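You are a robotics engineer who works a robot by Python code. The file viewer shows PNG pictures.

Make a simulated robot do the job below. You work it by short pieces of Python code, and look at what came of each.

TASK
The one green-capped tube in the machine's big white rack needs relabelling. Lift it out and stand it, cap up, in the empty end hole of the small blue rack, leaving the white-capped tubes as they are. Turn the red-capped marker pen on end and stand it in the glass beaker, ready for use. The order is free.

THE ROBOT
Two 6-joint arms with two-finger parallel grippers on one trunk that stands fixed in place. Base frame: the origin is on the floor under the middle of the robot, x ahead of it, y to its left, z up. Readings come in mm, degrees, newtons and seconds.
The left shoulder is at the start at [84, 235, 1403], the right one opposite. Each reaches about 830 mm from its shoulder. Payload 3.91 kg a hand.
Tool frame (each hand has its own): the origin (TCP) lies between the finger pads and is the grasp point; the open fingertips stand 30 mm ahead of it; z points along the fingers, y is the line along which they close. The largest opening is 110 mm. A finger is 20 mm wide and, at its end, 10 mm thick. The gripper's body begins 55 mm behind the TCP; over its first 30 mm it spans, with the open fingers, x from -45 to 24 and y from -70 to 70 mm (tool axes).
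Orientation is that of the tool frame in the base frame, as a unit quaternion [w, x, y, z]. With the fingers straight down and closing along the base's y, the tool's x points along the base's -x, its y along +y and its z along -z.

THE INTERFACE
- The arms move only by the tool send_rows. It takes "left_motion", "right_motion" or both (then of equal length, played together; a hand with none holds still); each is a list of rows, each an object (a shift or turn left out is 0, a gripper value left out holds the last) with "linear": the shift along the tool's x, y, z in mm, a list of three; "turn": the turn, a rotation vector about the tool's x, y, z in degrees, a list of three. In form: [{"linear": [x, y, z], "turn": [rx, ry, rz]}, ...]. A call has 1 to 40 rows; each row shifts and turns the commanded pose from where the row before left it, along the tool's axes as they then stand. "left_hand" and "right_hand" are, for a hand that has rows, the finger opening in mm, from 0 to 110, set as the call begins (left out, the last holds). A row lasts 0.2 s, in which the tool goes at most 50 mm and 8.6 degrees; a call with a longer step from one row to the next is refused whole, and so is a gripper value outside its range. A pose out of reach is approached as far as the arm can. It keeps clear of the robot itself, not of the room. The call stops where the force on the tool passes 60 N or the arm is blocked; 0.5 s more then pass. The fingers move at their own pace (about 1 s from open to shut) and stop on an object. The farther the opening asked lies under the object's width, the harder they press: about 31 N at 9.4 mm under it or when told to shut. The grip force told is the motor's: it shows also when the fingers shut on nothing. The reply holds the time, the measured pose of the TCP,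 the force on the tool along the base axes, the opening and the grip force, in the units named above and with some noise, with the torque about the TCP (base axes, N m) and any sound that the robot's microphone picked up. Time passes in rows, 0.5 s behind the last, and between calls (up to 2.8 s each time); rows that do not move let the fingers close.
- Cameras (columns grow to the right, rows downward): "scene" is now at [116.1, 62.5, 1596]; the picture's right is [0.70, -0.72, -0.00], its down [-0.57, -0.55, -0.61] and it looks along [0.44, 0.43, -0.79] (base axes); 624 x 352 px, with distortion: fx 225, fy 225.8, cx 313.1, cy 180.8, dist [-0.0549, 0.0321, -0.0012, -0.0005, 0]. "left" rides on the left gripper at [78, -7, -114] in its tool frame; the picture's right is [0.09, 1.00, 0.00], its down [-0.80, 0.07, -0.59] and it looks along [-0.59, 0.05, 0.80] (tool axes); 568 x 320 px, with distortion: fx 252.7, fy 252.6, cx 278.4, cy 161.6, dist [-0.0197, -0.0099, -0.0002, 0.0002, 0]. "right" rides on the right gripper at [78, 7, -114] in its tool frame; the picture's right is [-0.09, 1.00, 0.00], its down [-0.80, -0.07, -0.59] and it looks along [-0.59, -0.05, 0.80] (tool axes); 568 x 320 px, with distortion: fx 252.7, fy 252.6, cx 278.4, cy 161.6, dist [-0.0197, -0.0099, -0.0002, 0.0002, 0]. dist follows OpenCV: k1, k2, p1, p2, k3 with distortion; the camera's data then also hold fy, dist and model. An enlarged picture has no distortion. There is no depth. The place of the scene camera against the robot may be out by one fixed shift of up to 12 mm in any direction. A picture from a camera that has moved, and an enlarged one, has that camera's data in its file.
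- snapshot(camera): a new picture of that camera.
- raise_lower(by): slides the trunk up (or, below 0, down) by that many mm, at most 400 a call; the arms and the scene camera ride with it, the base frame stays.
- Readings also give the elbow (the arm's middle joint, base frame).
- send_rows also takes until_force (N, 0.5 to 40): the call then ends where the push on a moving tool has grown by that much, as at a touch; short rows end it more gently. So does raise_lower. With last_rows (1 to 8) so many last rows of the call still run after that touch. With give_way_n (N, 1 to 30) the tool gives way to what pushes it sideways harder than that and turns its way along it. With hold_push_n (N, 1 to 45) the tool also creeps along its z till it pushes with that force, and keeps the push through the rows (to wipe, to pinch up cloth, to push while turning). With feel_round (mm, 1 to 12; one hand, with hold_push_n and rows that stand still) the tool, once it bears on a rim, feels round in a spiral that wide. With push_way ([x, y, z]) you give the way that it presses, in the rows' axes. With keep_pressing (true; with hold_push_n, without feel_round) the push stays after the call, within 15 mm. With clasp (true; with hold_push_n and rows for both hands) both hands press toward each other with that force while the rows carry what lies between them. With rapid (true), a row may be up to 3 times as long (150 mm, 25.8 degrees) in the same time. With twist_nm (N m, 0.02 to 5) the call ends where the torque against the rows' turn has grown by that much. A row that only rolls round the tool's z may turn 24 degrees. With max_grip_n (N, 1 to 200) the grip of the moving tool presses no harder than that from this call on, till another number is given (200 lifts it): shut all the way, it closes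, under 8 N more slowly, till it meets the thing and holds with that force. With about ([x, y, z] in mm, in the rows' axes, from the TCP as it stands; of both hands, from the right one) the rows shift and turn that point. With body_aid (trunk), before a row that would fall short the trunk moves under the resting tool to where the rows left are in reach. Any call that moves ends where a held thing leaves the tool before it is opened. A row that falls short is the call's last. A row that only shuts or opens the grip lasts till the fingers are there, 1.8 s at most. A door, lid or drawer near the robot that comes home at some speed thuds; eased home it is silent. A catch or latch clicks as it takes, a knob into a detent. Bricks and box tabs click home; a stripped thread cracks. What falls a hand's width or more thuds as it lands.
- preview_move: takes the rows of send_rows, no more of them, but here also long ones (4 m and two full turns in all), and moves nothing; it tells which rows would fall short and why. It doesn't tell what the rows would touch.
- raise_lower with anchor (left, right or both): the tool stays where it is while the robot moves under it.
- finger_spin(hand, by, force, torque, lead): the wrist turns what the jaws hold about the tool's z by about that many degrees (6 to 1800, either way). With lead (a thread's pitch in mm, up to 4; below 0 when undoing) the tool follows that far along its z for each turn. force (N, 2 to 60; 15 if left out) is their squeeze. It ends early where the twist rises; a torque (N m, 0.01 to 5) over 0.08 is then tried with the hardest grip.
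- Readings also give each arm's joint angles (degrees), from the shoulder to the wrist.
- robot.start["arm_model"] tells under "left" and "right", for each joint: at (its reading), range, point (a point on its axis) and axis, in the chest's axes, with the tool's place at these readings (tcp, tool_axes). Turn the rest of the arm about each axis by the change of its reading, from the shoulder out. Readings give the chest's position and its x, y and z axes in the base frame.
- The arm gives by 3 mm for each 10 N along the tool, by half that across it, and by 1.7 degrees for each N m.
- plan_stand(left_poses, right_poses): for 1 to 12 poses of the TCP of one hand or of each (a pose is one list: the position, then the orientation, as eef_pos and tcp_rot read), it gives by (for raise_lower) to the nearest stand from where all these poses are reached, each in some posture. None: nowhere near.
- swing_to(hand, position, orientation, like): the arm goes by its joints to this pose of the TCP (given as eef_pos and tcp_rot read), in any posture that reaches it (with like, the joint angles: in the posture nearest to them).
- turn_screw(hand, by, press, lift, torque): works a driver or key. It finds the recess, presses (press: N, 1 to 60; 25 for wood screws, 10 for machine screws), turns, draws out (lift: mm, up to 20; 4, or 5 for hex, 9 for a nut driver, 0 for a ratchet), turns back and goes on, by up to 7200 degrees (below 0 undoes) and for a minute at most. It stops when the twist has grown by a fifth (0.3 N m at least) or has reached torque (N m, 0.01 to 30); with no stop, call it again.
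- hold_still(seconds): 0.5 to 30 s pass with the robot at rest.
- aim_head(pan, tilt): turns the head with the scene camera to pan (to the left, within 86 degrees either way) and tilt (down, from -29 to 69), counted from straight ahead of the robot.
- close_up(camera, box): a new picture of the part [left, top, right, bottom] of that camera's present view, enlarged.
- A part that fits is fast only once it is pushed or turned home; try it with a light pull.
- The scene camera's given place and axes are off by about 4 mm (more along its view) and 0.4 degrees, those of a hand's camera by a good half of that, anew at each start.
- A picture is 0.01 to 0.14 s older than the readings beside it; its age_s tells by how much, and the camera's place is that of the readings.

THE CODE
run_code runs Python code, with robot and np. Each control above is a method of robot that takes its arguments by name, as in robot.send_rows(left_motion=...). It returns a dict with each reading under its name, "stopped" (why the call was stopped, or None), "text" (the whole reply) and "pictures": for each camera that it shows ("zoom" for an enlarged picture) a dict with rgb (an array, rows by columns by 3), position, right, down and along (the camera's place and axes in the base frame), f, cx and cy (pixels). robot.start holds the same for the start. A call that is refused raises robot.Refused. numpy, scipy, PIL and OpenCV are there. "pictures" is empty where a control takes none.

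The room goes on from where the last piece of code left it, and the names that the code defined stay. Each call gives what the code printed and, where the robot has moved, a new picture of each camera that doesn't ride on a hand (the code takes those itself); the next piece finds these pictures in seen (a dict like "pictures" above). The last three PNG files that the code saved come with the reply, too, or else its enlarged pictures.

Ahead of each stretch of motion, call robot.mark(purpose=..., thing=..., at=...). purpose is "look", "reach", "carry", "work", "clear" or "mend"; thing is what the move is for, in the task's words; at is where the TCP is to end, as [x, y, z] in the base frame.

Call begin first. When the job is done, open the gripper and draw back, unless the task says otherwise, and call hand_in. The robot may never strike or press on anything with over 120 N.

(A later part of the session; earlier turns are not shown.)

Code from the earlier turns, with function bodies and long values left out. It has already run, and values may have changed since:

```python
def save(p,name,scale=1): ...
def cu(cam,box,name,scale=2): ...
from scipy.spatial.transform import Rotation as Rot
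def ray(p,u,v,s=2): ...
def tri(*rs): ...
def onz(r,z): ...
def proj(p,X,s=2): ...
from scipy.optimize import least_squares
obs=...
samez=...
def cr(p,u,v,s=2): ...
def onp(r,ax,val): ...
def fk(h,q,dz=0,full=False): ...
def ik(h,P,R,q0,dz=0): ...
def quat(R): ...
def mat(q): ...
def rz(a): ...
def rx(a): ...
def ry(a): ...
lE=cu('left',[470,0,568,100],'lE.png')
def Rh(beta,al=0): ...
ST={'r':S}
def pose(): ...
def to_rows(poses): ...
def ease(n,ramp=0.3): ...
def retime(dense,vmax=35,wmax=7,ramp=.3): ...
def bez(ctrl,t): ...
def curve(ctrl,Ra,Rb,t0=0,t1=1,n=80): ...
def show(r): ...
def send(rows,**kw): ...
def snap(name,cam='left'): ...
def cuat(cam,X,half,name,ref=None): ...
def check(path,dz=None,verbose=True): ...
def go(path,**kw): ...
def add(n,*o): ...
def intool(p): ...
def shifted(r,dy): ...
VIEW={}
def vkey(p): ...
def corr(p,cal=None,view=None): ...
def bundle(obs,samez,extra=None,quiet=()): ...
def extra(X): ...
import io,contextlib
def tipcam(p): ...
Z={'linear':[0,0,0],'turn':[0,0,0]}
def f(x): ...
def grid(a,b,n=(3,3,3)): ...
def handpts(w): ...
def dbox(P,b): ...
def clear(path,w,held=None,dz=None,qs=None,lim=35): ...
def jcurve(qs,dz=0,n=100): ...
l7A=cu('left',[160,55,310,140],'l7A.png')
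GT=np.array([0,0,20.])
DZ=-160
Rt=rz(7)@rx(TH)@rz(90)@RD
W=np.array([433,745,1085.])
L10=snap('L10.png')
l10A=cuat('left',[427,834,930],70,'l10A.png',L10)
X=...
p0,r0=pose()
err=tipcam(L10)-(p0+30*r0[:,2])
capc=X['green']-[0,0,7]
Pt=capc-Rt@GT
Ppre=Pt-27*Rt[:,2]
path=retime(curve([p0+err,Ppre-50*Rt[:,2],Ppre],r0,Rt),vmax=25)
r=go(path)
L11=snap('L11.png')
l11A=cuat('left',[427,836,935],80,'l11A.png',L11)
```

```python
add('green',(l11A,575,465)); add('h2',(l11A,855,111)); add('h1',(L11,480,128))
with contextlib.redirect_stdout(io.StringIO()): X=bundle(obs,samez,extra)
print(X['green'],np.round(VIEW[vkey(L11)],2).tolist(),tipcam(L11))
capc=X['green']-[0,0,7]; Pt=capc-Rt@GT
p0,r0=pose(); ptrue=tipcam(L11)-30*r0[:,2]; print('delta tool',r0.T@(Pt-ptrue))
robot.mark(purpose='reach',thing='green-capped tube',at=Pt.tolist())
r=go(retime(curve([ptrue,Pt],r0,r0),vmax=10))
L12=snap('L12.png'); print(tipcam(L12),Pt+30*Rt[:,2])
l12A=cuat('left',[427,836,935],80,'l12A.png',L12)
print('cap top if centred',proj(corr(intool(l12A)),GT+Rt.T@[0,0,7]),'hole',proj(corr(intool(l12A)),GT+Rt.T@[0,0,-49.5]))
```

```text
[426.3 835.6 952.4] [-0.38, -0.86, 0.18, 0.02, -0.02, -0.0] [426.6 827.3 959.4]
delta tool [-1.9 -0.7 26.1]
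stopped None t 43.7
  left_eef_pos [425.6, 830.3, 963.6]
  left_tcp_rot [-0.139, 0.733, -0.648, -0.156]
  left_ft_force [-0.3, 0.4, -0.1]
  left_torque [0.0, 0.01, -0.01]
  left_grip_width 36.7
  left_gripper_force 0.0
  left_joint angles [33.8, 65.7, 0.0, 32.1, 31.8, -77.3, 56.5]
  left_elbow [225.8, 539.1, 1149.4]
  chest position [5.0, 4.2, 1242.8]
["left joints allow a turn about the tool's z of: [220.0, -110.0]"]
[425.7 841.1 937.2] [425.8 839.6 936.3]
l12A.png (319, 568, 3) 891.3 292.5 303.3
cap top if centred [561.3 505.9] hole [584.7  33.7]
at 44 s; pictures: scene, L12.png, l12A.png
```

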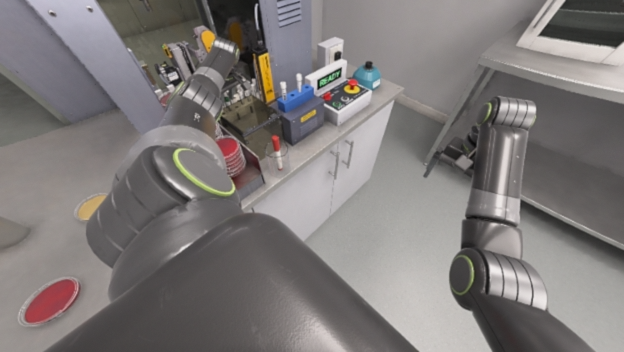

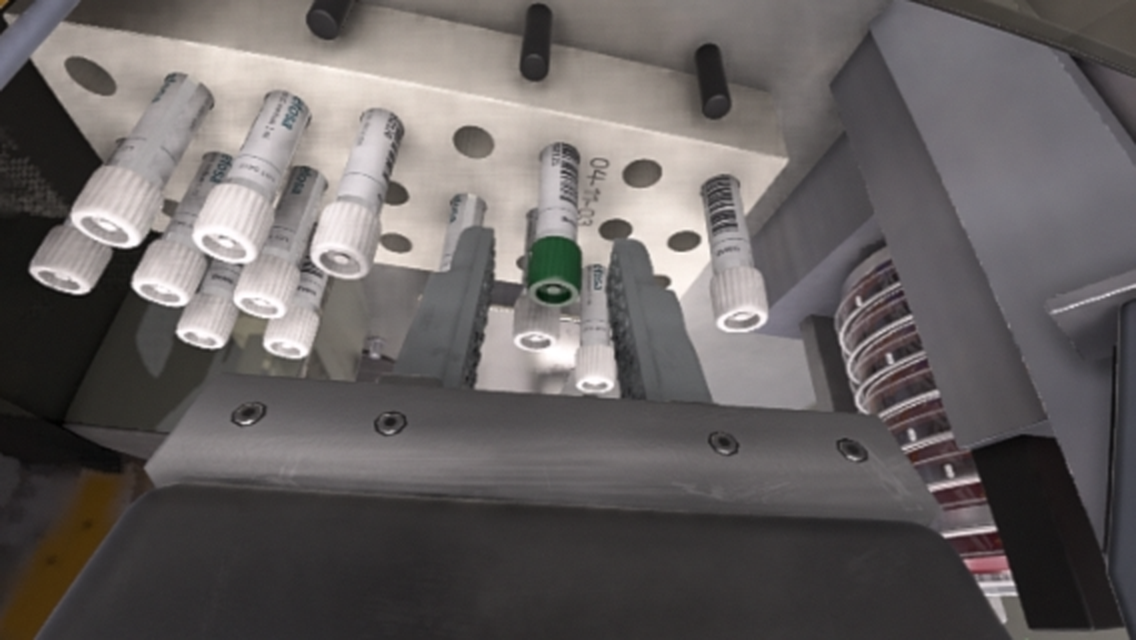

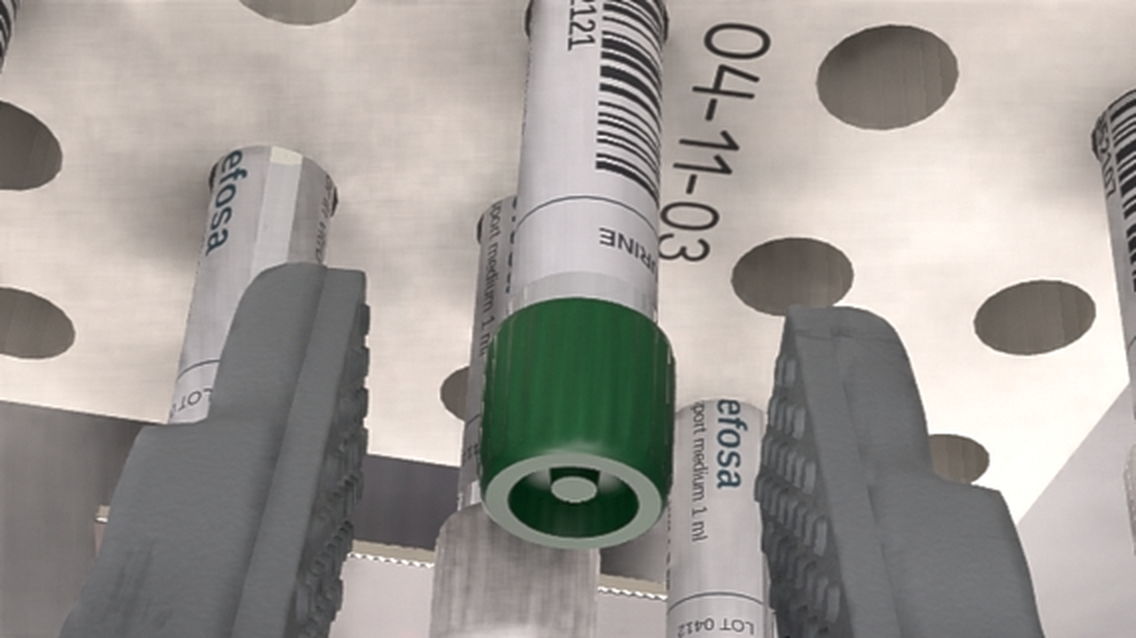

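```python
robot.mark(purpose='reach',thing='green-capped tube',at=Pt.tolist())
r=send([{'linear':[0,0.9,0],'turn':[0,0,0]}]+[Z]*4,left_hand=0,max_grip_n=16)
L13=snap('L13.png'); print(tipcam(L13))
l13A=cuat('left',[427,836,925],90,'l13A.png',L13)
```

```text
stopped None t 46.4
  left_eef_pos [425.6, 830.9, 965.0]
  left_tcp_rot [-0.14, 0.732, -0.648, -0.156]
  left_ft_force [1.1, 0.6, -0.7]
  left_torque [0.06, -0.01, 0.02]
  left_grip_width 16.0
  left_gripper_force 14.3
  left_joint angles [33.2, 65.9, 0.0, 33.1, 32.1, -77.6, 56.8]
  left_elbow [225.2, 541.7, 1145.7]
  chest position [5.1, 4.4, 1242.8]
["left joints allow a turn about the tool's z of: [220.0, -110.0]"]
[425.2 842.6 936. ]
l13A.png (319, 568, 3) 784.7 291.5 323.9
at 46 s; pictures: scene, L13.png, l13A.png
```

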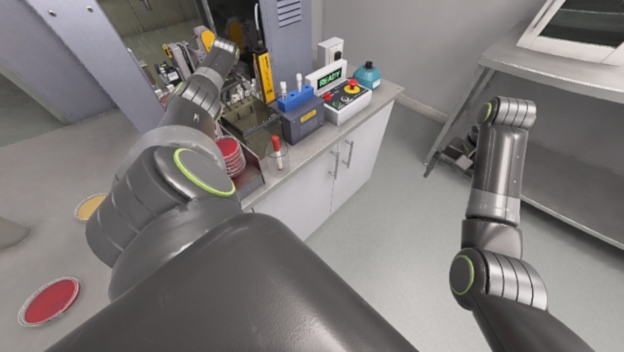

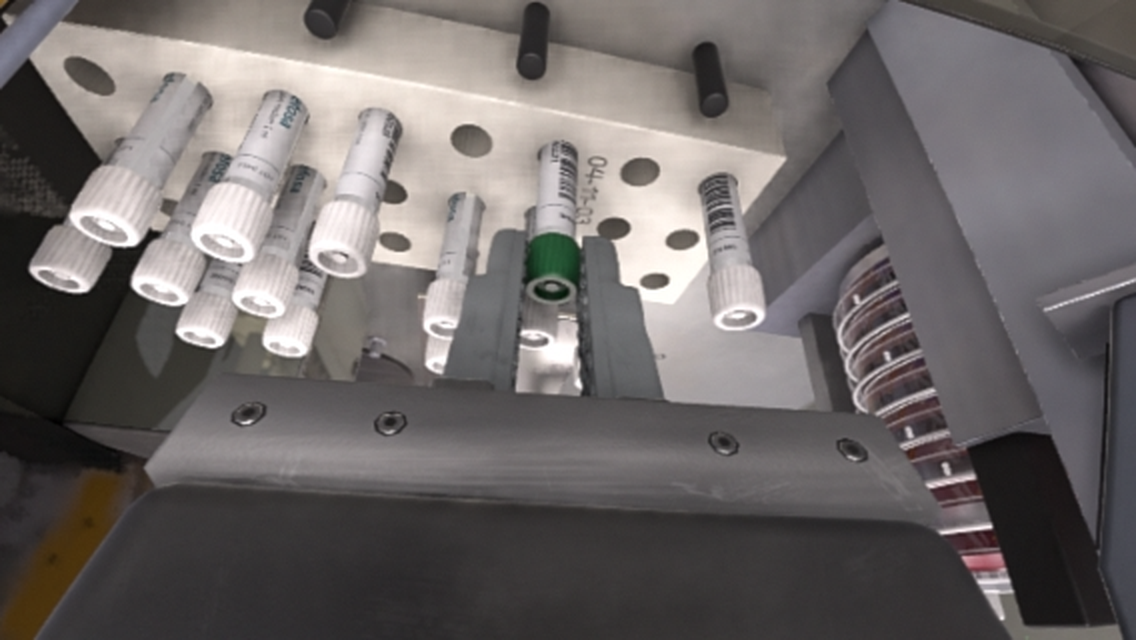

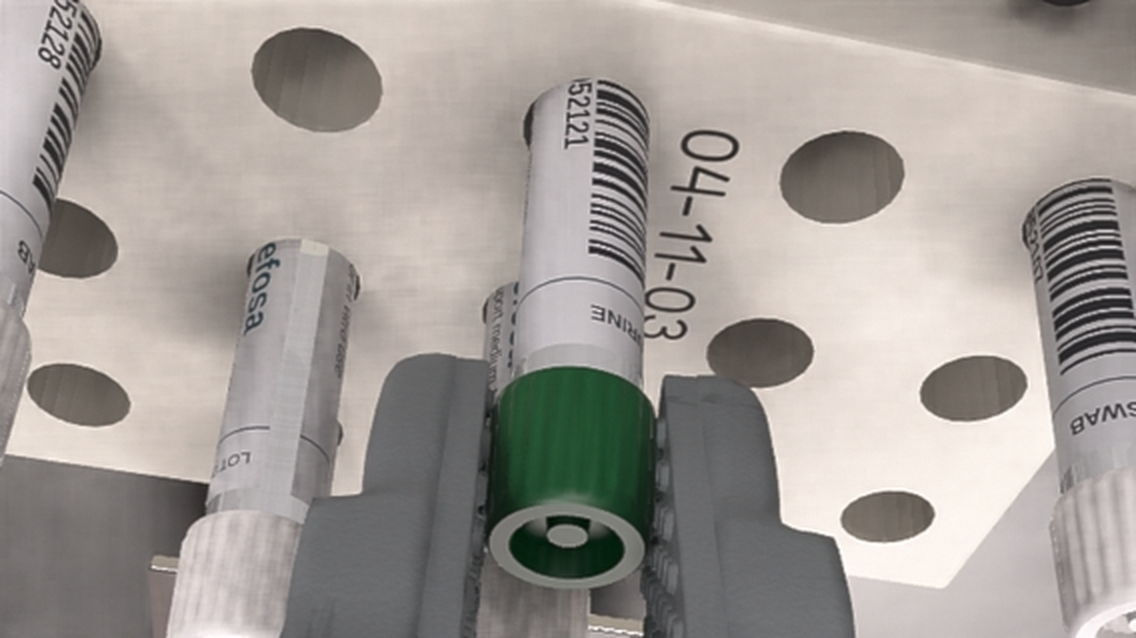

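```python
Rgrasp=pose()[1].copy()
hole=X['bh4'].copy(); Rp=rz(-77)@Rgrasp; Pp=hole+[0,0,50.5]-Rp@GT
robot.mark(purpose='carry',thing='green-capped tube',at=Pp.tolist())
p0,r0=pose()
r=go(retime(curve([p0,p0+[0,0,50]],r0,r0),vmax=5,ramp=.1),until_force=7)
L14=snap('L14.png'); print(tipcam(L14))
l14A=cu('left',[180,45,380,158],'l14A.png'); l14A['cam']='left'
z14A=cuat('scene',[427,836,960],45,'z14A.png')
```

```text
stopped None t 49.2
  left_eef_pos [425.3, 829.7, 1014.9]
  left_tcp_rot [-0.138, 0.732, -0.649, -0.156]
  left_ft_force [-0.3, 1.0, -0.5]
  left_torque [0.0, 0.01, 0.04]
  left_grip_width 16.0
  left_gripper_force 13.8
  left_joint angles [34.2, 69.5, 0.0, 37.7, 33.7, -84.0, 56.7]
  left_elbow [218.2, 552.9, 1167.7]
  chest position [5.0, 4.2, 1242.8]
["left joints allow a turn about the tool's z of: [220.0, -110.0]"]
[425.5 841.1 987.3]
l14A.png (319, 568, 3) 706.8 279.4 329.0
z14A.png (350, 624, 3) 1495.3 906.8 747.7
at 49 s; pictures: scene, L14.png, l14A.png, z14A.png
```

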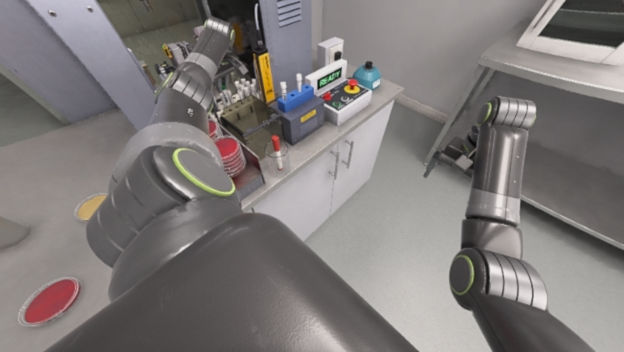

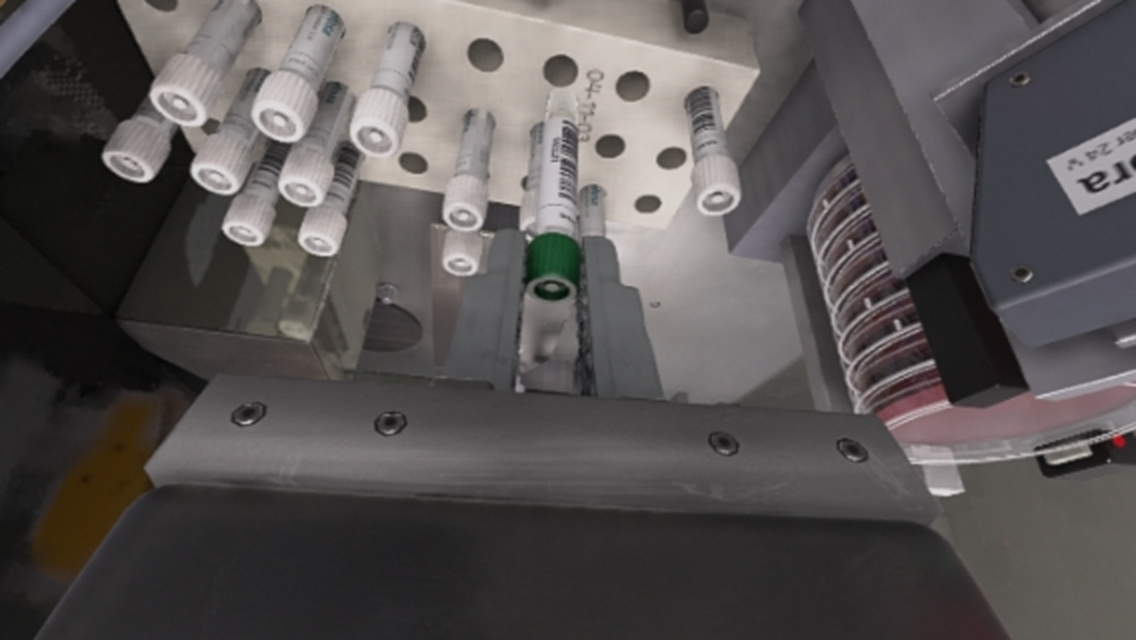

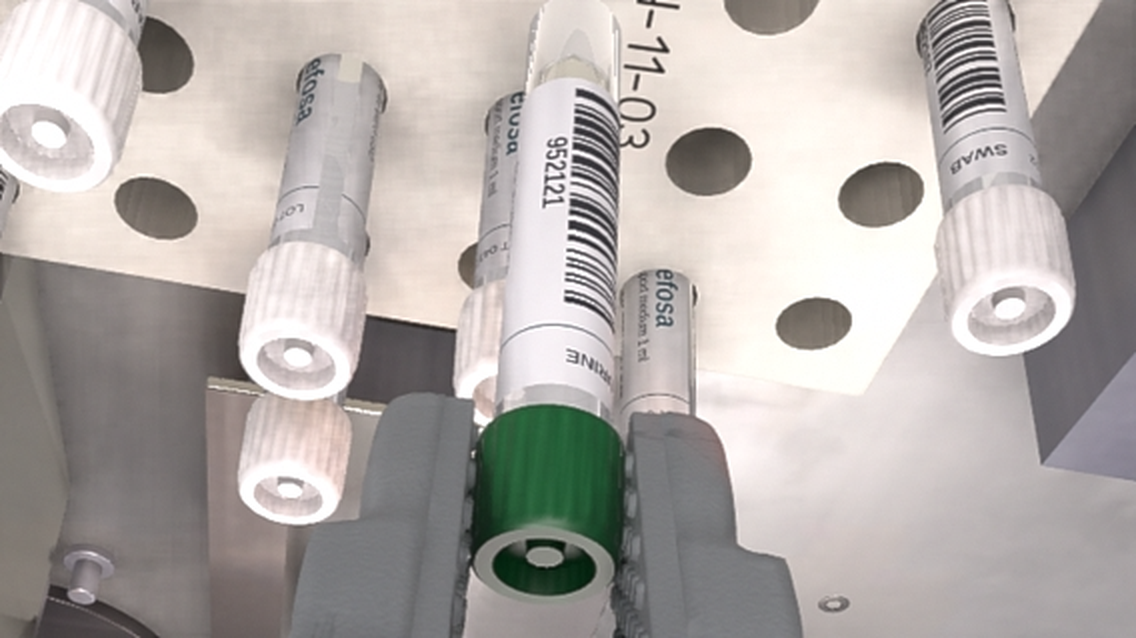

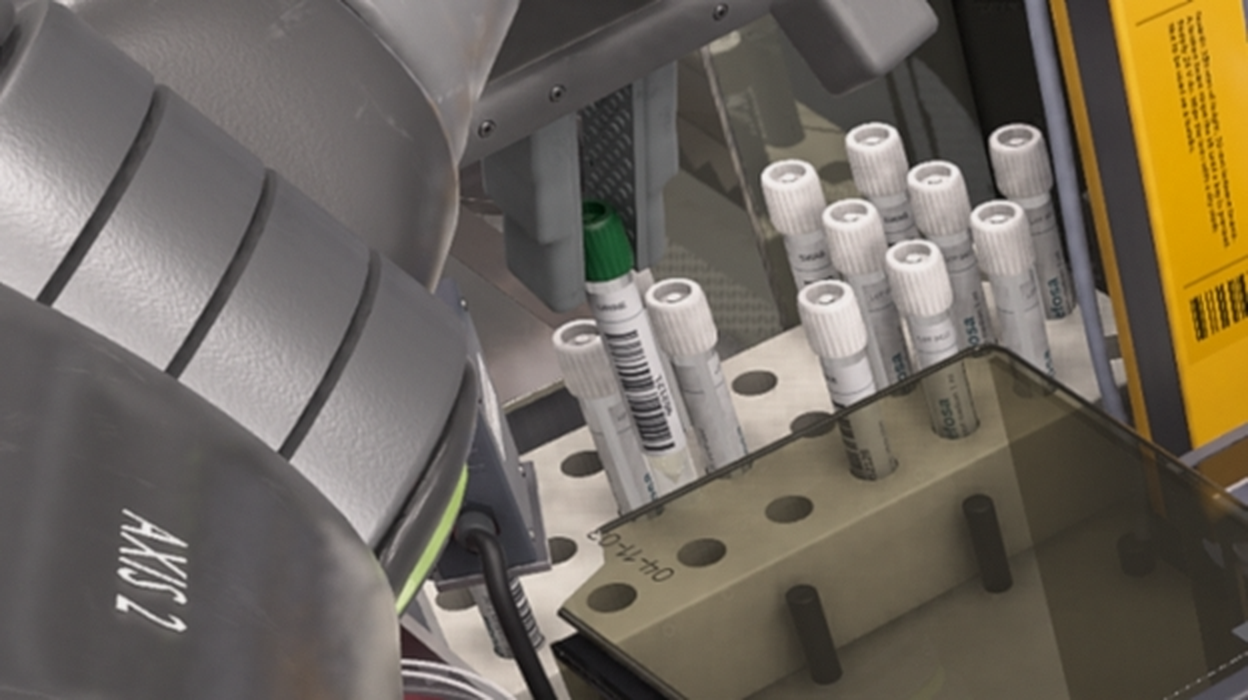

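```python
l14B=cu('left',[230,20,330,76],'l14B.png'); l14B['cam']='left'
cT=corr(intool(l14A))
topT=onp(ray(cT,545,562),1,0); print('top by y=0 (ill-cond.)',topT)
Pg13=tipcam(L13)-30*Rgrasp[:,2]
top13=onz(cr(l13A,566,545),X['green'][2]); print(top13, onz(cr(l13A,842,177),X['h2'][2])-X['h2'], onz(cr(l13A,317,80),X['h1'][2])-X['h1'])
topT=Rgrasp.T@(top13-Pg13); axT=Rgrasp.T@np.array([0,0,-1.]); print(topT,np.round(axT,3).tolist())
near=Rgrasp.T@(rz(7)@np.array([0,-6.5,0]))
for Ln in (80,84,88,92): print(Ln,proj(corr(intool(l14B)),topT+Ln*axT+near),proj(corr(intool(l14B)),topT+Ln*axT))
botT=topT+88*axT
p0,r0=pose()
Pab=hole+[0,0,14]-Rp@botT
dense=curve([p0,p0+[0,-5,150],[430,690,1240],[560,590,1250],Pab+[0,0,110],Pab],r0,Rp,.22,.85)
path=retime(dense,vmax=34,wmax=7.5,ramp=.15)
qs=check(path); clear(path[2:],16,(topT,botT,8),qs=qs[2:],lim=45)
print([(p+R@botT).round().tolist() for p,R in path])
print(len(path),robot.preview_move(left_motion=to_rows(path))['text'])
```

```text
l14B.png (319, 568, 3) 1415.8 275.1 799.9
top by y=0 (ill-cond.) [4.4 0.  5.5]
[426.1 836.1 952.4] [-0.   1.1  0. ] [-0.3  1.2  0. ]
[-0.7 -0.2 12.3] [0.41, 0.003, 0.912]
80 [574.2 323.7] [565.9 409.3]
84 [576.3 283.8] [568.  369.7]
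88 [578.4 244.7] [570.  330.9]
92 [580.4 206.5] [572.1 292.9]
[ 425.3  829.7 1014.9] [ 34.4  69.2   0.   36.9  33.4 -83.6  56.3] 0.0 elb [ 221.   550.9 1166.8]
[ 425.3  829.4 1020.4] [ 34.6  69.6   0.   37.4  33.5 -84.3  56.3] 0.0 elb [ 220.4  551.7 1169. ]
[ 425.4  827.8 1036.8] [ 35.   70.7   0.   39.   33.9 -86.5  56.5] 0.0 elb [ 218.3  554.  1175.3]
[ 425.9  822.1 1063.6] [ 35.4  72.4   0.   42.4  34.7 -90.3  57.2] 0.0 elb [ 214.4  557.6 1184.9]
[ 427.8  810.7 1094.4] [ 36.   74.3   0.   46.9  35.7 -95.2  58.6] 0.0 elb [ 210.3  560.9 1195.2]
[ 431.6  794.5 1122.9] [  37.    75.6    0.    51.6   36.4 -100.3   60.5] 0.0 elb [ 208.8  562.7 1203.7]
[ 438.   774.7 1148.4] [  38.5   76.2    0.    56.3   36.8 -105.1   61.7] 0.0 elb [ 209.9  563.1 1210. ]
[ 447.4  752.2 1170.5] [  38.4   77.5    0.    62.2   40.4 -107.6   59.2] 0.0 elb [ 205.4  565.3 1216. ]
[ 459.7  728.  1189.2] [  39.7   77.7    0.    67.    42.6 -109.9   56.1] 0.0 elb [ 207.6  564.8 1219.5]
[ 475.   703.4 1204. ] [  42.    76.6    0.    70.5   43.5 -111.9   52.3] 0.0 elb [ 216.3  561.7 1219.9]
[ 492.4  679.9 1214.7] [  44.9   74.6    0.    72.8   43.4 -113.5   47.8] 0.0 elb [ 229.7  556.2 1217.9]
[ 511.1  658.5 1221.5] [  47.8   72.1    0.    73.9   42.8 -114.4   42.7] 0.0 elb [ 245.4  548.8 1214.7]
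[ 530.4  639.7 1224.3] [  50.3   69.4    0.    74.    42.2 -114.5   37.2] 0.0 elb [ 261.   540.4 1211. ]
[ 549.4  624.  1223.2] [  52.2   66.9    0.    73.4   41.9 -113.6   31.4] 0.0 elb [ 274.8  532.  1207.2]
[ 567.3  611.7 1218.1] [  53.3   64.7    0.    72.1   42.2 -112.    25.3] 0.0 elb [ 285.7  524.6 1203. ]
[ 583.2  602.6 1208.8] [  53.7   63.     0.    70.5   43.2 -109.6   19. ] 0.0 elb [ 293.   518.8 1198.2]
[ 596.4  596.8 1195.2] [  53.3   61.8    0.    68.7   44.8 -106.8   12.3] 0.0 elb [ 296.6  515.1 1192.2]
[ 608.1  593.1 1171.5] [  51.8   60.1    0.    67.3   45.2 -103.6    8.7] 0.0 elb [ 298.5  511.  1180.5]
[ 613.4  592.2 1144.6] [  49.1   58.9    0.    67.3   44.8 -100.7    8.9] 0.0 elb [ 295.6  509.1 1166. ]
[ 614.4  592.2 1128.2] [ 47.2  58.3   0.   67.6  44.9 -99.    9.2] 0.0 elb [ 291.9  508.9 1157.2]
[ 614.4  592.2 1122.7] [ 46.6  58.2   0.   67.7  44.9 -98.4   9.3] 0.0 elb [ 290.5  509.  1154.2]
{('fing', 'scanner'): (44.5, 0), ('body', 'post'): (41.1, 0), ('body', 'scanner'): (34.5, 0), ('body', 'postcable'): (31.3, 6), ('held', 'post'): (44.1, 8), ('held', 'bluetubes'): (11.1, 15), ('held', 'blue'): (5.7, 18), ('fing', 'bluetubes'): (29.5, 18), ('held', 'housing'): (43.7, 18)}
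[[425.0, 835.0, 916.0], [425.0, 835.0, 921.0], [425.0, 833.0, 938.0], [425.0, 827.0, 965.0], [427.0, 816.0, 995.0], [431.0, 800.0, 1024.0], [437.0, 780.0, 1049.0], [447.0, 758.0, 1072.0], [460.0, 733.0, 1090.0], [476.0, 709.0, 1105.0], [494.0, 685.0, 1116.0], [514.0, 663.0, 1122.0], [534.0, 644.0, 1125.0], [553.0, 628.0, 1124.0], [572.0, 615.0, 1119.0], [588.0, 605.0, 1110.0], [602.0, 599.0, 1096.0], [614.0, 595.0, 1073.0], [619.0, 594.0, 1046.0], [620.0, 594.0, 1029.0], [620.0, 594.0, 1024.0]]
21 every row is in reach
at 49 s; pictures: scene, l14B.png
```

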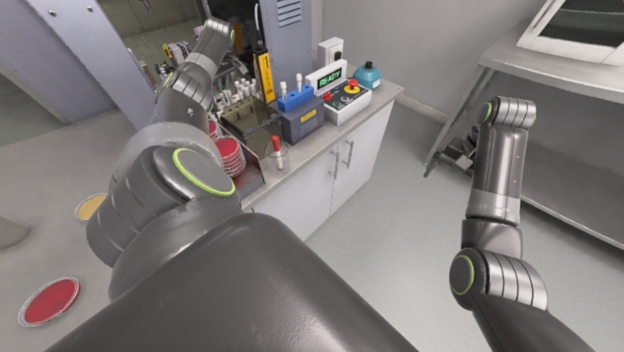

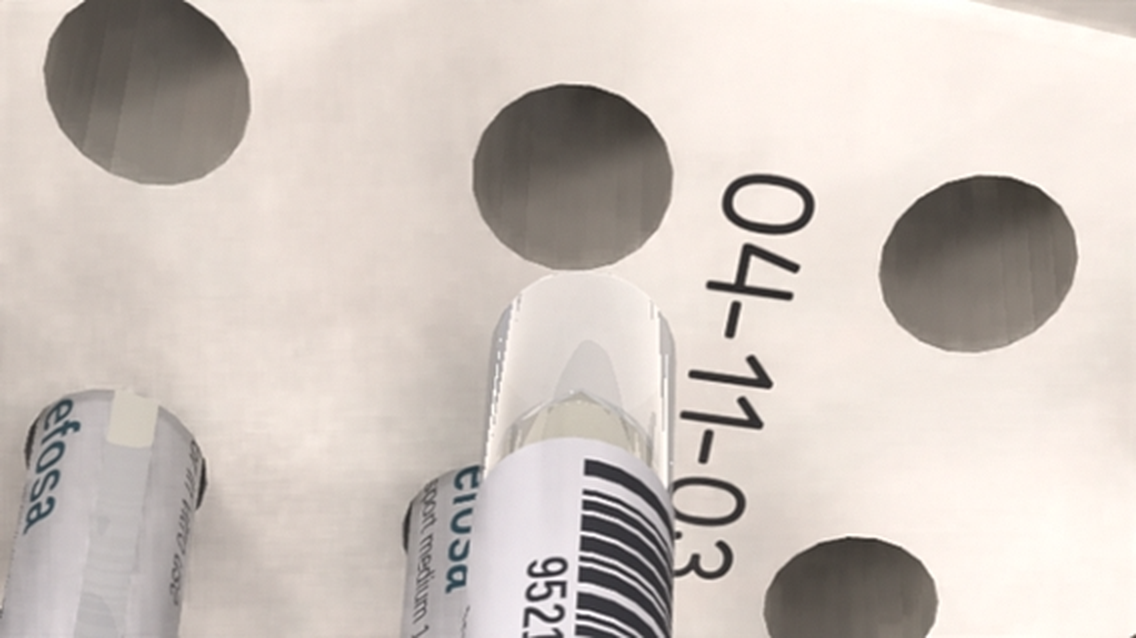

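```python
botT=topT+85.5*axT+[0,1.1,0]
axT=(botT-topT)/np.linalg.norm(botT-topT)
def upright(R,ax):
    a=R@ax; v=np.cross(a,[0,0,-1.]); return Rot.from_rotvec(v).as_matrix()@R
Rp=upright(rz(-80)@Rgrasp,axT); Pab=hole+[0,0,9]-Rp@botT; Pp=hole-[0,0,28]-Rp@botT
dense=curve([p0,p0+[0,-5,150],[425,670,1185],[595,625,1225],Pab+[2,0,100],Pab],r0,Rp,.2,.75)
path=retime(dense,vmax=32,wmax=7.5,ramp=.18)
qs=check(path,verbose=False); print('j6 min',qs[:,5].min()); clear(path[2:],16,(topT,botT,8),qs=qs[2:],lim=45)
print([(p+R@botT).round().tolist() for p,R in path])
print(len(path),robot.preview_move(left_motion=to_rows(path))['text'])
```

```text
j6 min -106.81115046968495
{('fing', 'scanner'): (43.8, 0), ('body', 'post'): (41.2, 0), ('body', 'scanner'): (29.7, 0), ('body', 'postcable'): (24.9, 7), ('fing', 'post'): (36.7, 8), ('fing', 'postcable'): (43.5, 8), ('held', 'post'): (36.8, 8), ('held', 'bluetubes'): (12.0, 15), ('held', 'blue'): (0.7, 19), ('fing', 'bluetubes'): (24.6, 19), ('held', 'housing'): (38.7, 19)}
[[423.0, 835.0, 918.0], [423.0, 835.0, 923.0], [423.0, 834.0, 935.0], [424.0, 829.0, 956.0], [425.0, 819.0, 983.0], [429.0, 802.0, 1010.0], [436.0, 783.0, 1032.0], [446.0, 763.0, 1049.0], [458.0, 743.0, 1063.0], [473.0, 722.0, 1075.0], [489.0, 703.0, 1084.0], [507.0, 685.0, 1092.0], [525.0, 668.0, 1097.0], [543.0, 652.0, 1101.0], [561.0, 639.0, 1102.0], [577.0, 627.0, 1100.0], [591.0, 617.0, 1097.0], [608.0, 604.0, 1083.0], [618.0, 596.0, 1056.0], [620.0, 594.0, 1036.0], [620.0, 594.0, 1023.0], [620.0, 594.0, 1019.0]]
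22 every row is in reach
at 49 s; pictures: scene
```

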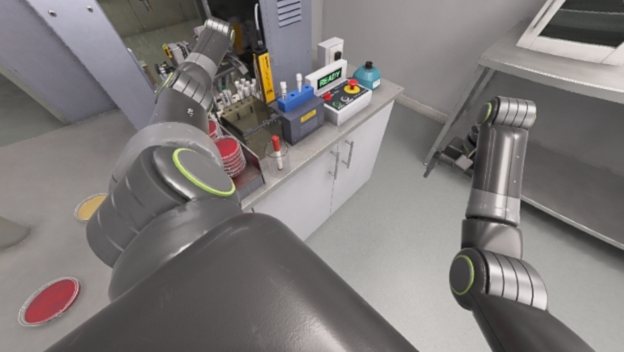

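```python
robot.mark(purpose='carry',thing='green-capped tube',at=Pp.tolist())
r=go(path)
L15=snap('L15.png'); p1,r1=pose(); print(tipcam(L15)-30*r1[:,2]+r1@botT,hole,np.round(r1@axT,3).tolist())
l15A=cu('left',[220,15,340,83],'l15A.png'); l15A['cam']='left'
z15A=cuat('scene',[615,594,1055],42,'z15A.png')
```

```text
stopped None t 54.6
  left_eef_pos [615.4, 594.6, 1112.1]
  left_tcp_rot [0.209, -0.148, 0.966, 0.024]
  left_ft_force [0.2, 0.4, -0.4]
  left_torque [-0.02, 0.01, -0.01]
  left_grip_width 16.0
  left_gripper_force 14.1
  left_joint angles [45.7, 58.7, 0.0, 67.0, 47.1, -96.5, 6.6]
  left_elbow [286.6, 511.1, 1150.9]
  chest position [6.4, 4.2, 1241.3]
["left joints allow a turn about the tool's z of: [170.0, -160.0]"]
[ 621.3  596.4 1016.7] [ 619.8  593.9 1009.7] [0.001, 0.001, -1.0]
l15A.png (319, 568, 3) 1165.8 276.7 682.5
z15A.png (350, 624, 3) 1599.6 370.2 932.6
at 55 s; pictures: scene, L15.png, l15A.png, z15A.png
```

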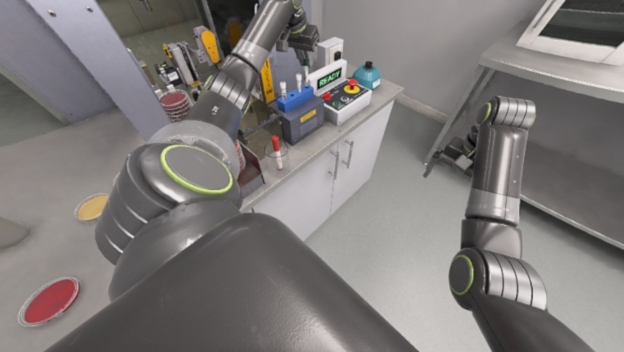

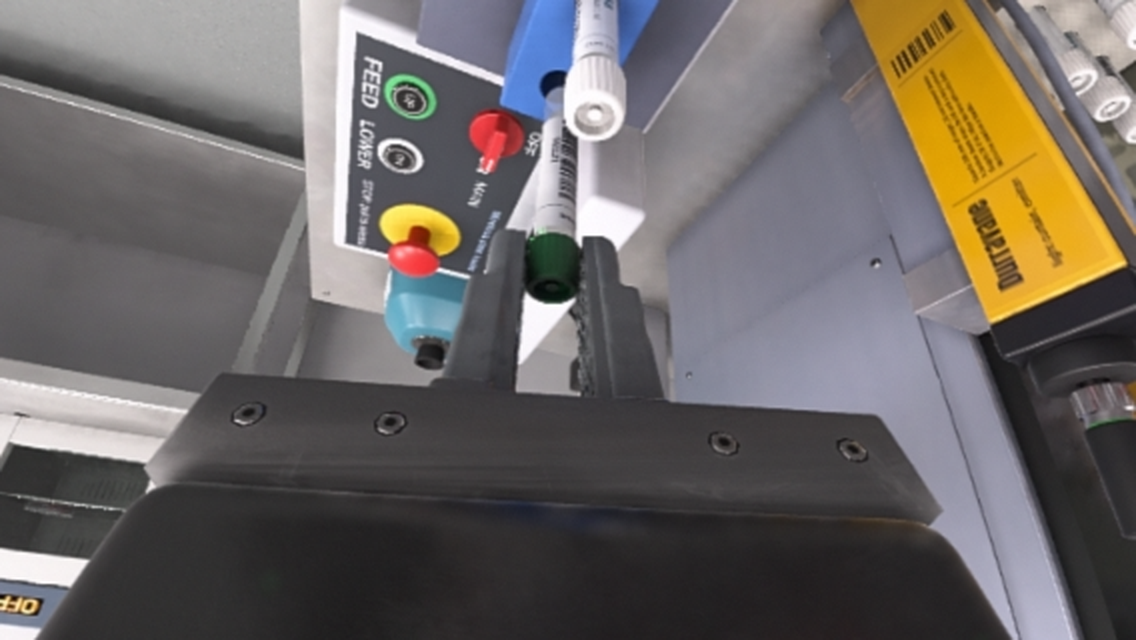

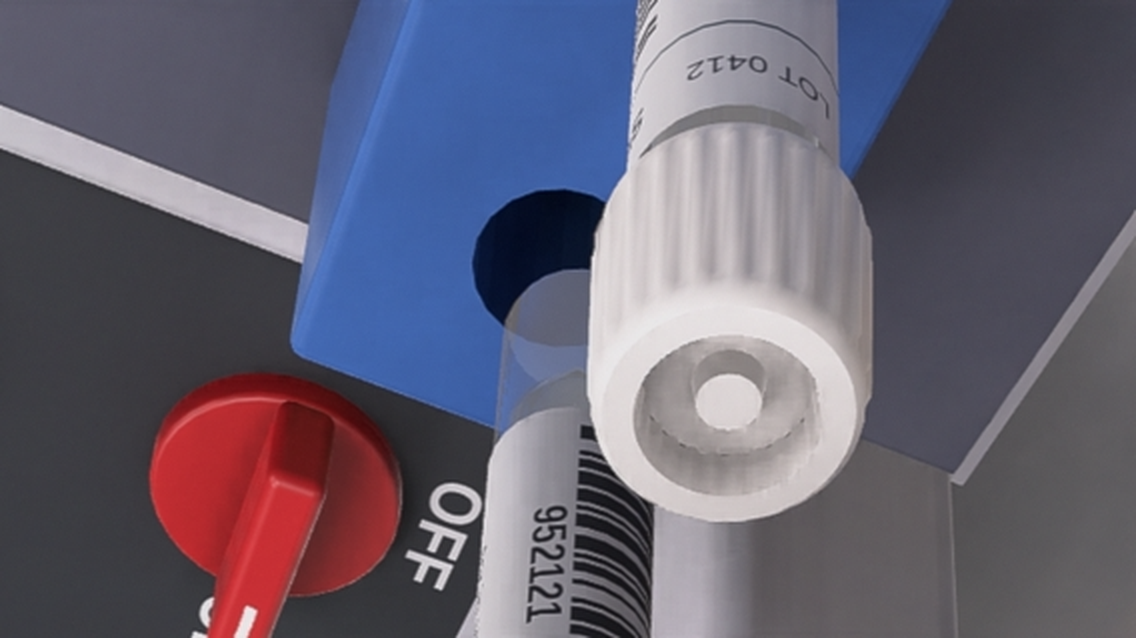

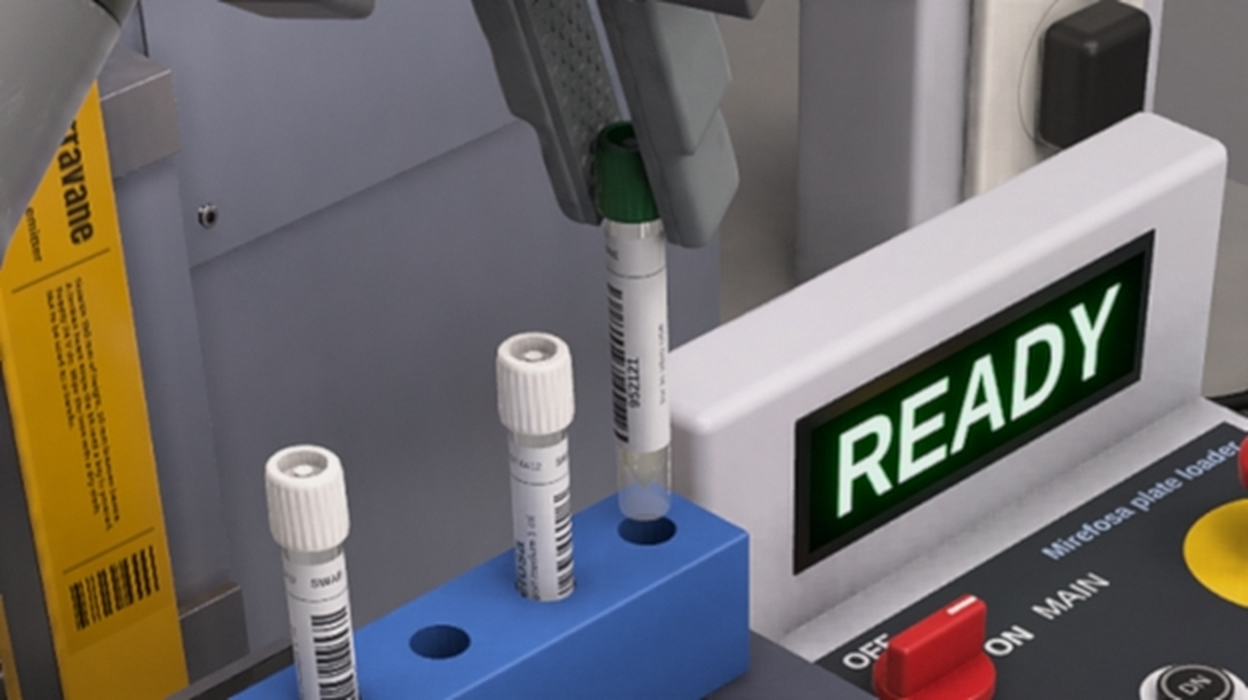

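```python
z15B=cuat('scene',[620,594,1015],18,'z15B.png')
H=tri(cr(l15A,557,267.5),cr(z15A,646.5,530)); T=tri(cr(l15A,582,337.6),cr(z15A,644.5,506))
print(H,T,H[0]-T[0])
rim=[(472,262),(480,228),(500,207),(528,193),(565,189),(595,196),(480,298),(503,328),(530,343),(560,346)]
pp=np.array([onz(cr(l15A,*q),hole[2])[:2] for q in rim]); s=least_squares(lambda x:np.linalg.norm(pp-x[:2],axis=1)-x[2],[620,594,7]); print('hole by hand cam',np.round(s.x,2).tolist())
zb=(tipcam(L15)-30*r1[:,2]+r1@botT)[2]
pp=np.array([onz(cr(l15A,*q),zb)[:2] for q in [(503,330),(512,303),(528,285),(552,273),(575,269),(590,270)]]); s2=least_squares(lambda x:np.linalg.norm(pp-x[:2],axis=1)-6.5,[620,594]); print('foot',np.round(s2.x,2).tolist(),zb,s2.fun)
print('scene lateral: foot/top',[np.cross(cr(z15A,*q)[1][:2]/np.linalg.norm(cr(z15A,*q)[1][:2]),H[0][:2]-cr(z15A,*q)[0][:2]) for q in [(646.5,530),(644.5,506),(642.5,440),(635.5,235)]])
```

```text
z15B.png (350, 624, 3) 3420.2 420.1 1622.3
(array([ 620.2,  593.3, 1010. ]), [0.6, 0.6]) (array([ 623. ,  596.8, 1013.6]), [0.6, 0.6]) [-2.8 -3.5 -3.6]
hole by hand cam [621.31, 593.45, 7.31]
foot [621.73, 595.98] 1016.6691410240616 [-0.  0.  0.  0. -0. -0.]
scene lateral: foot/top [array(-0.5), array(-0.9), array(-0.9), array(-1.2)]
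at 55 s; pictures: z15B.png
```

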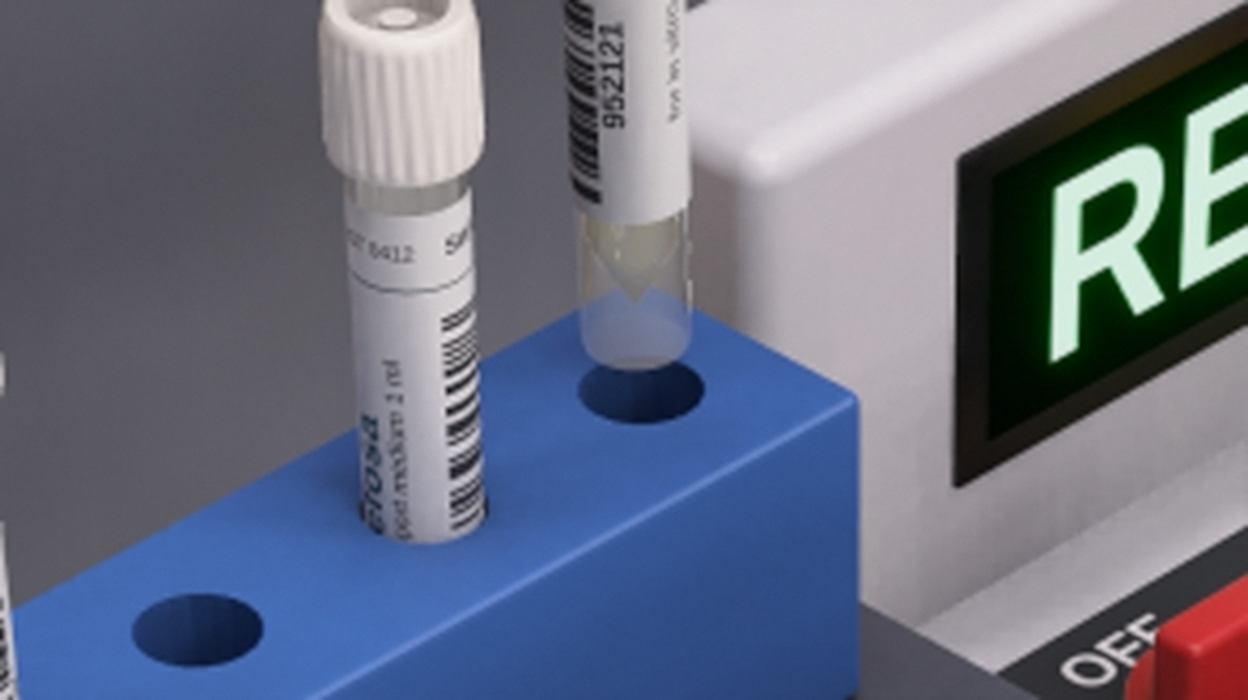

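```python
robot.mark(purpose='carry',thing='green-capped tube',at=Pp.tolist())
p0,r0=pose()
r=go(curve([p0,p0+[-2.0,-3.0,-1.5]],r0,r0,n=3))
L16=robot.snapshot(camera='left')['pictures']['left']; L16['cam']='left'; p1,r1=pose(); print(tipcam(L16)-30*r1[:,2]+r1@botT)
l16A=cu('left',[235,18,325,69],'l16A.png'); l16A['cam']='left'
z16B=cuat('scene',[620,594,1015],18,'z16B.png')
```

```text
stopped None t 55.3
  left_eef_pos [612.7, 592.6, 1112.3]
  left_tcp_rot [0.209, -0.148, 0.966, 0.024]
  left_ft_force [-0.2, -0.3, -0.3]
  left_torque [0.0, -0.02, -0.03]
  left_grip_width 16.0
  left_gripper_force 14.2
  left_joint angles [44.9, 58.9, 0.0, 68.4, 47.6, -96.8, 7.5]
  left_elbow [283.3, 511.2, 1150.7]
  chest position [6.2, 4.2, 1241.3]
["left joints allow a turn about the tool's z of: [170.0, -160.0]"]
[ 617.5  593.2 1015.9]
l16A.png (319, 568, 3) 1551.8 274.1 889.3
z16B.png (350, 624, 3) 3420.2 420.1 1622.3
at 55 s; pictures: scene, l16A.png, z16B.png
```

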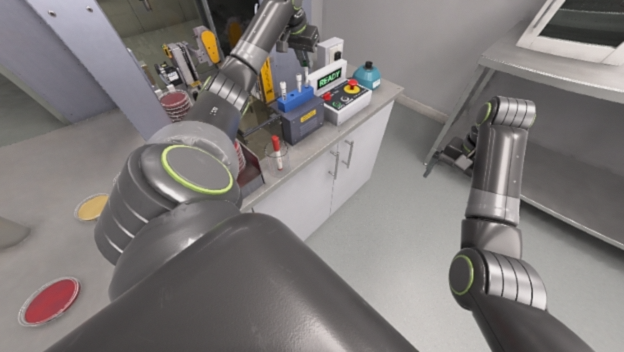

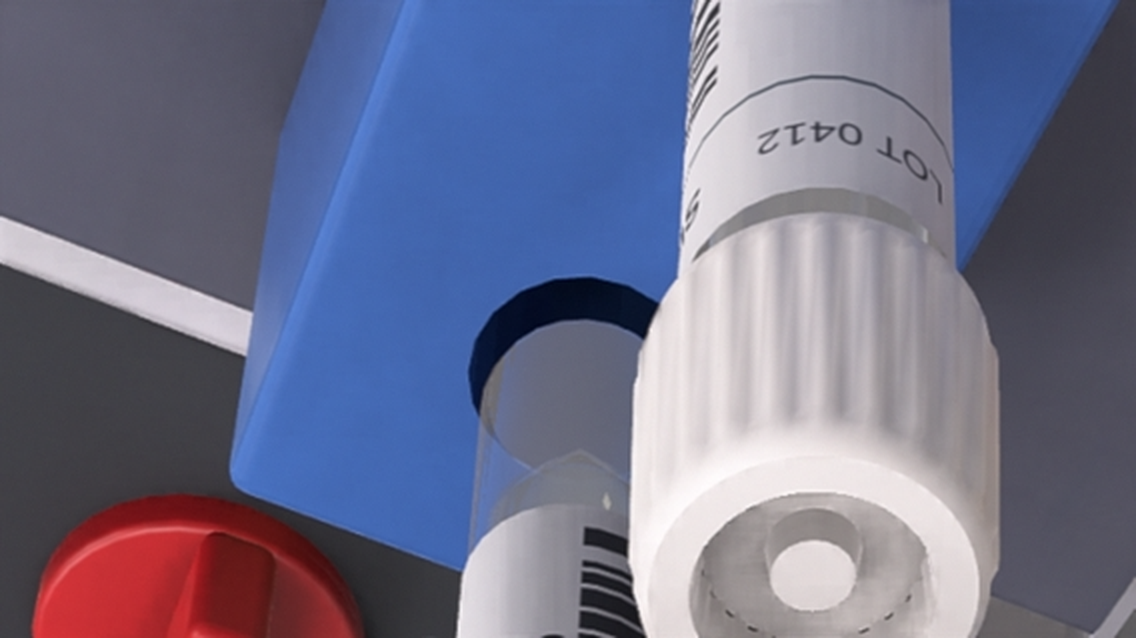

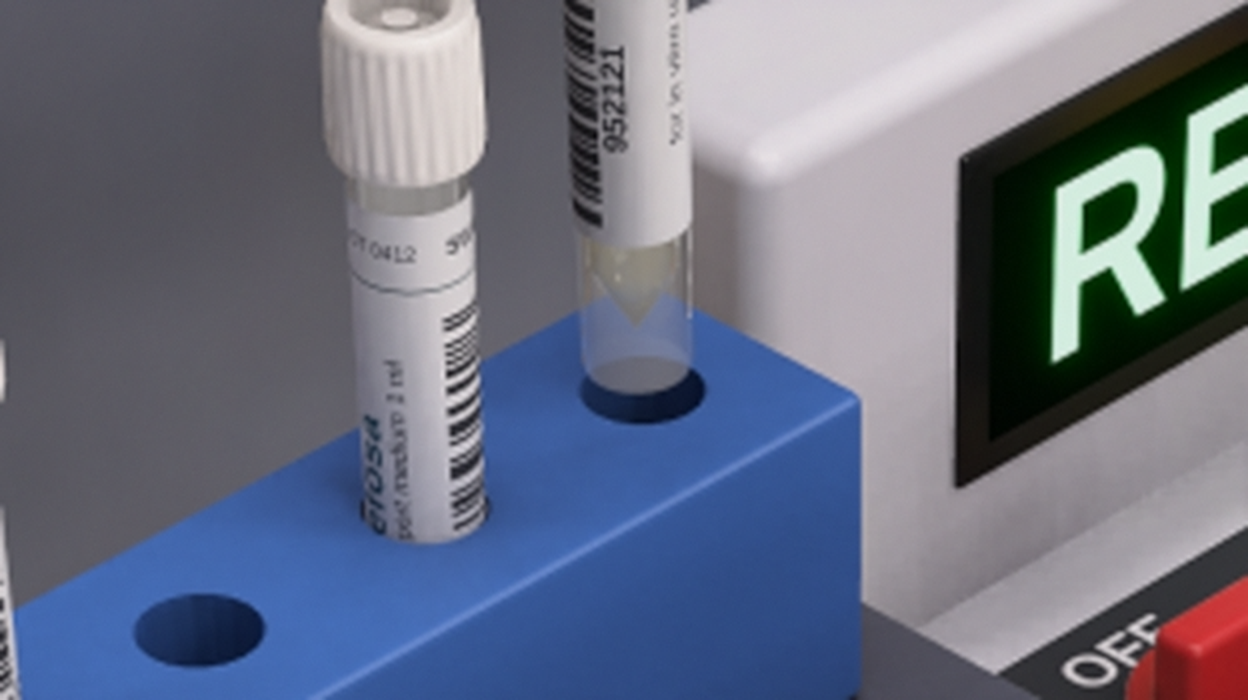

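```python
robot.mark(purpose='carry',thing='green-capped tube',at=Pp.tolist())
p0,r0=pose()
zs=[0,1.5,3,4.5,6,8,11,15,19,23,26,28.5,30.5,32,33.5]
path=[(p0+[0.3*min(1,z/1.5),0,-z],r0) for z in zs]
r=go(path,until_force=3)
L17=robot.snapshot(camera='left')['pictures']['left']; L17['cam']='left'; p1,r1=pose(); print(tipcam(L17)-30*r1[:,2]+r1@botT)
l17A=cu('left',[200,30,360,160],'l17A.png'); l17A['cam']='left'
z17B=cuat('scene',[612,594,1040],32,'z17B.png')
```

```text
stopped None t 58.6
  left_eef_pos [612.8, 591.7, 1080.3]
  left_tcp_rot [0.21, -0.148, 0.966, 0.025]
  left_ft_force [0.2, -0.9, -0.9]
  left_torque [-0.02, -0.02, 0.0]
  left_grip_width 16.0
  left_gripper_force 13.7
  left_joint angles [41.4, 57.6, 0.0, 68.7, 47.3, -93.2, 7.7]
  left_elbow [274.7, 510.6, 1134.5]
  chest position [6.2, 4.1, 1241.3]
["left joints allow a turn about the tool's z of: [170.0, -160.0]"]
[618.2 593.1 983.6]
l17A.png (319, 568, 3) 614.6 280.0 322.9
z17B.png (350, 624, 3) 2137.6 389.5 1138.1
at 59 s; pictures: scene, l17A.png, z17B.png
```

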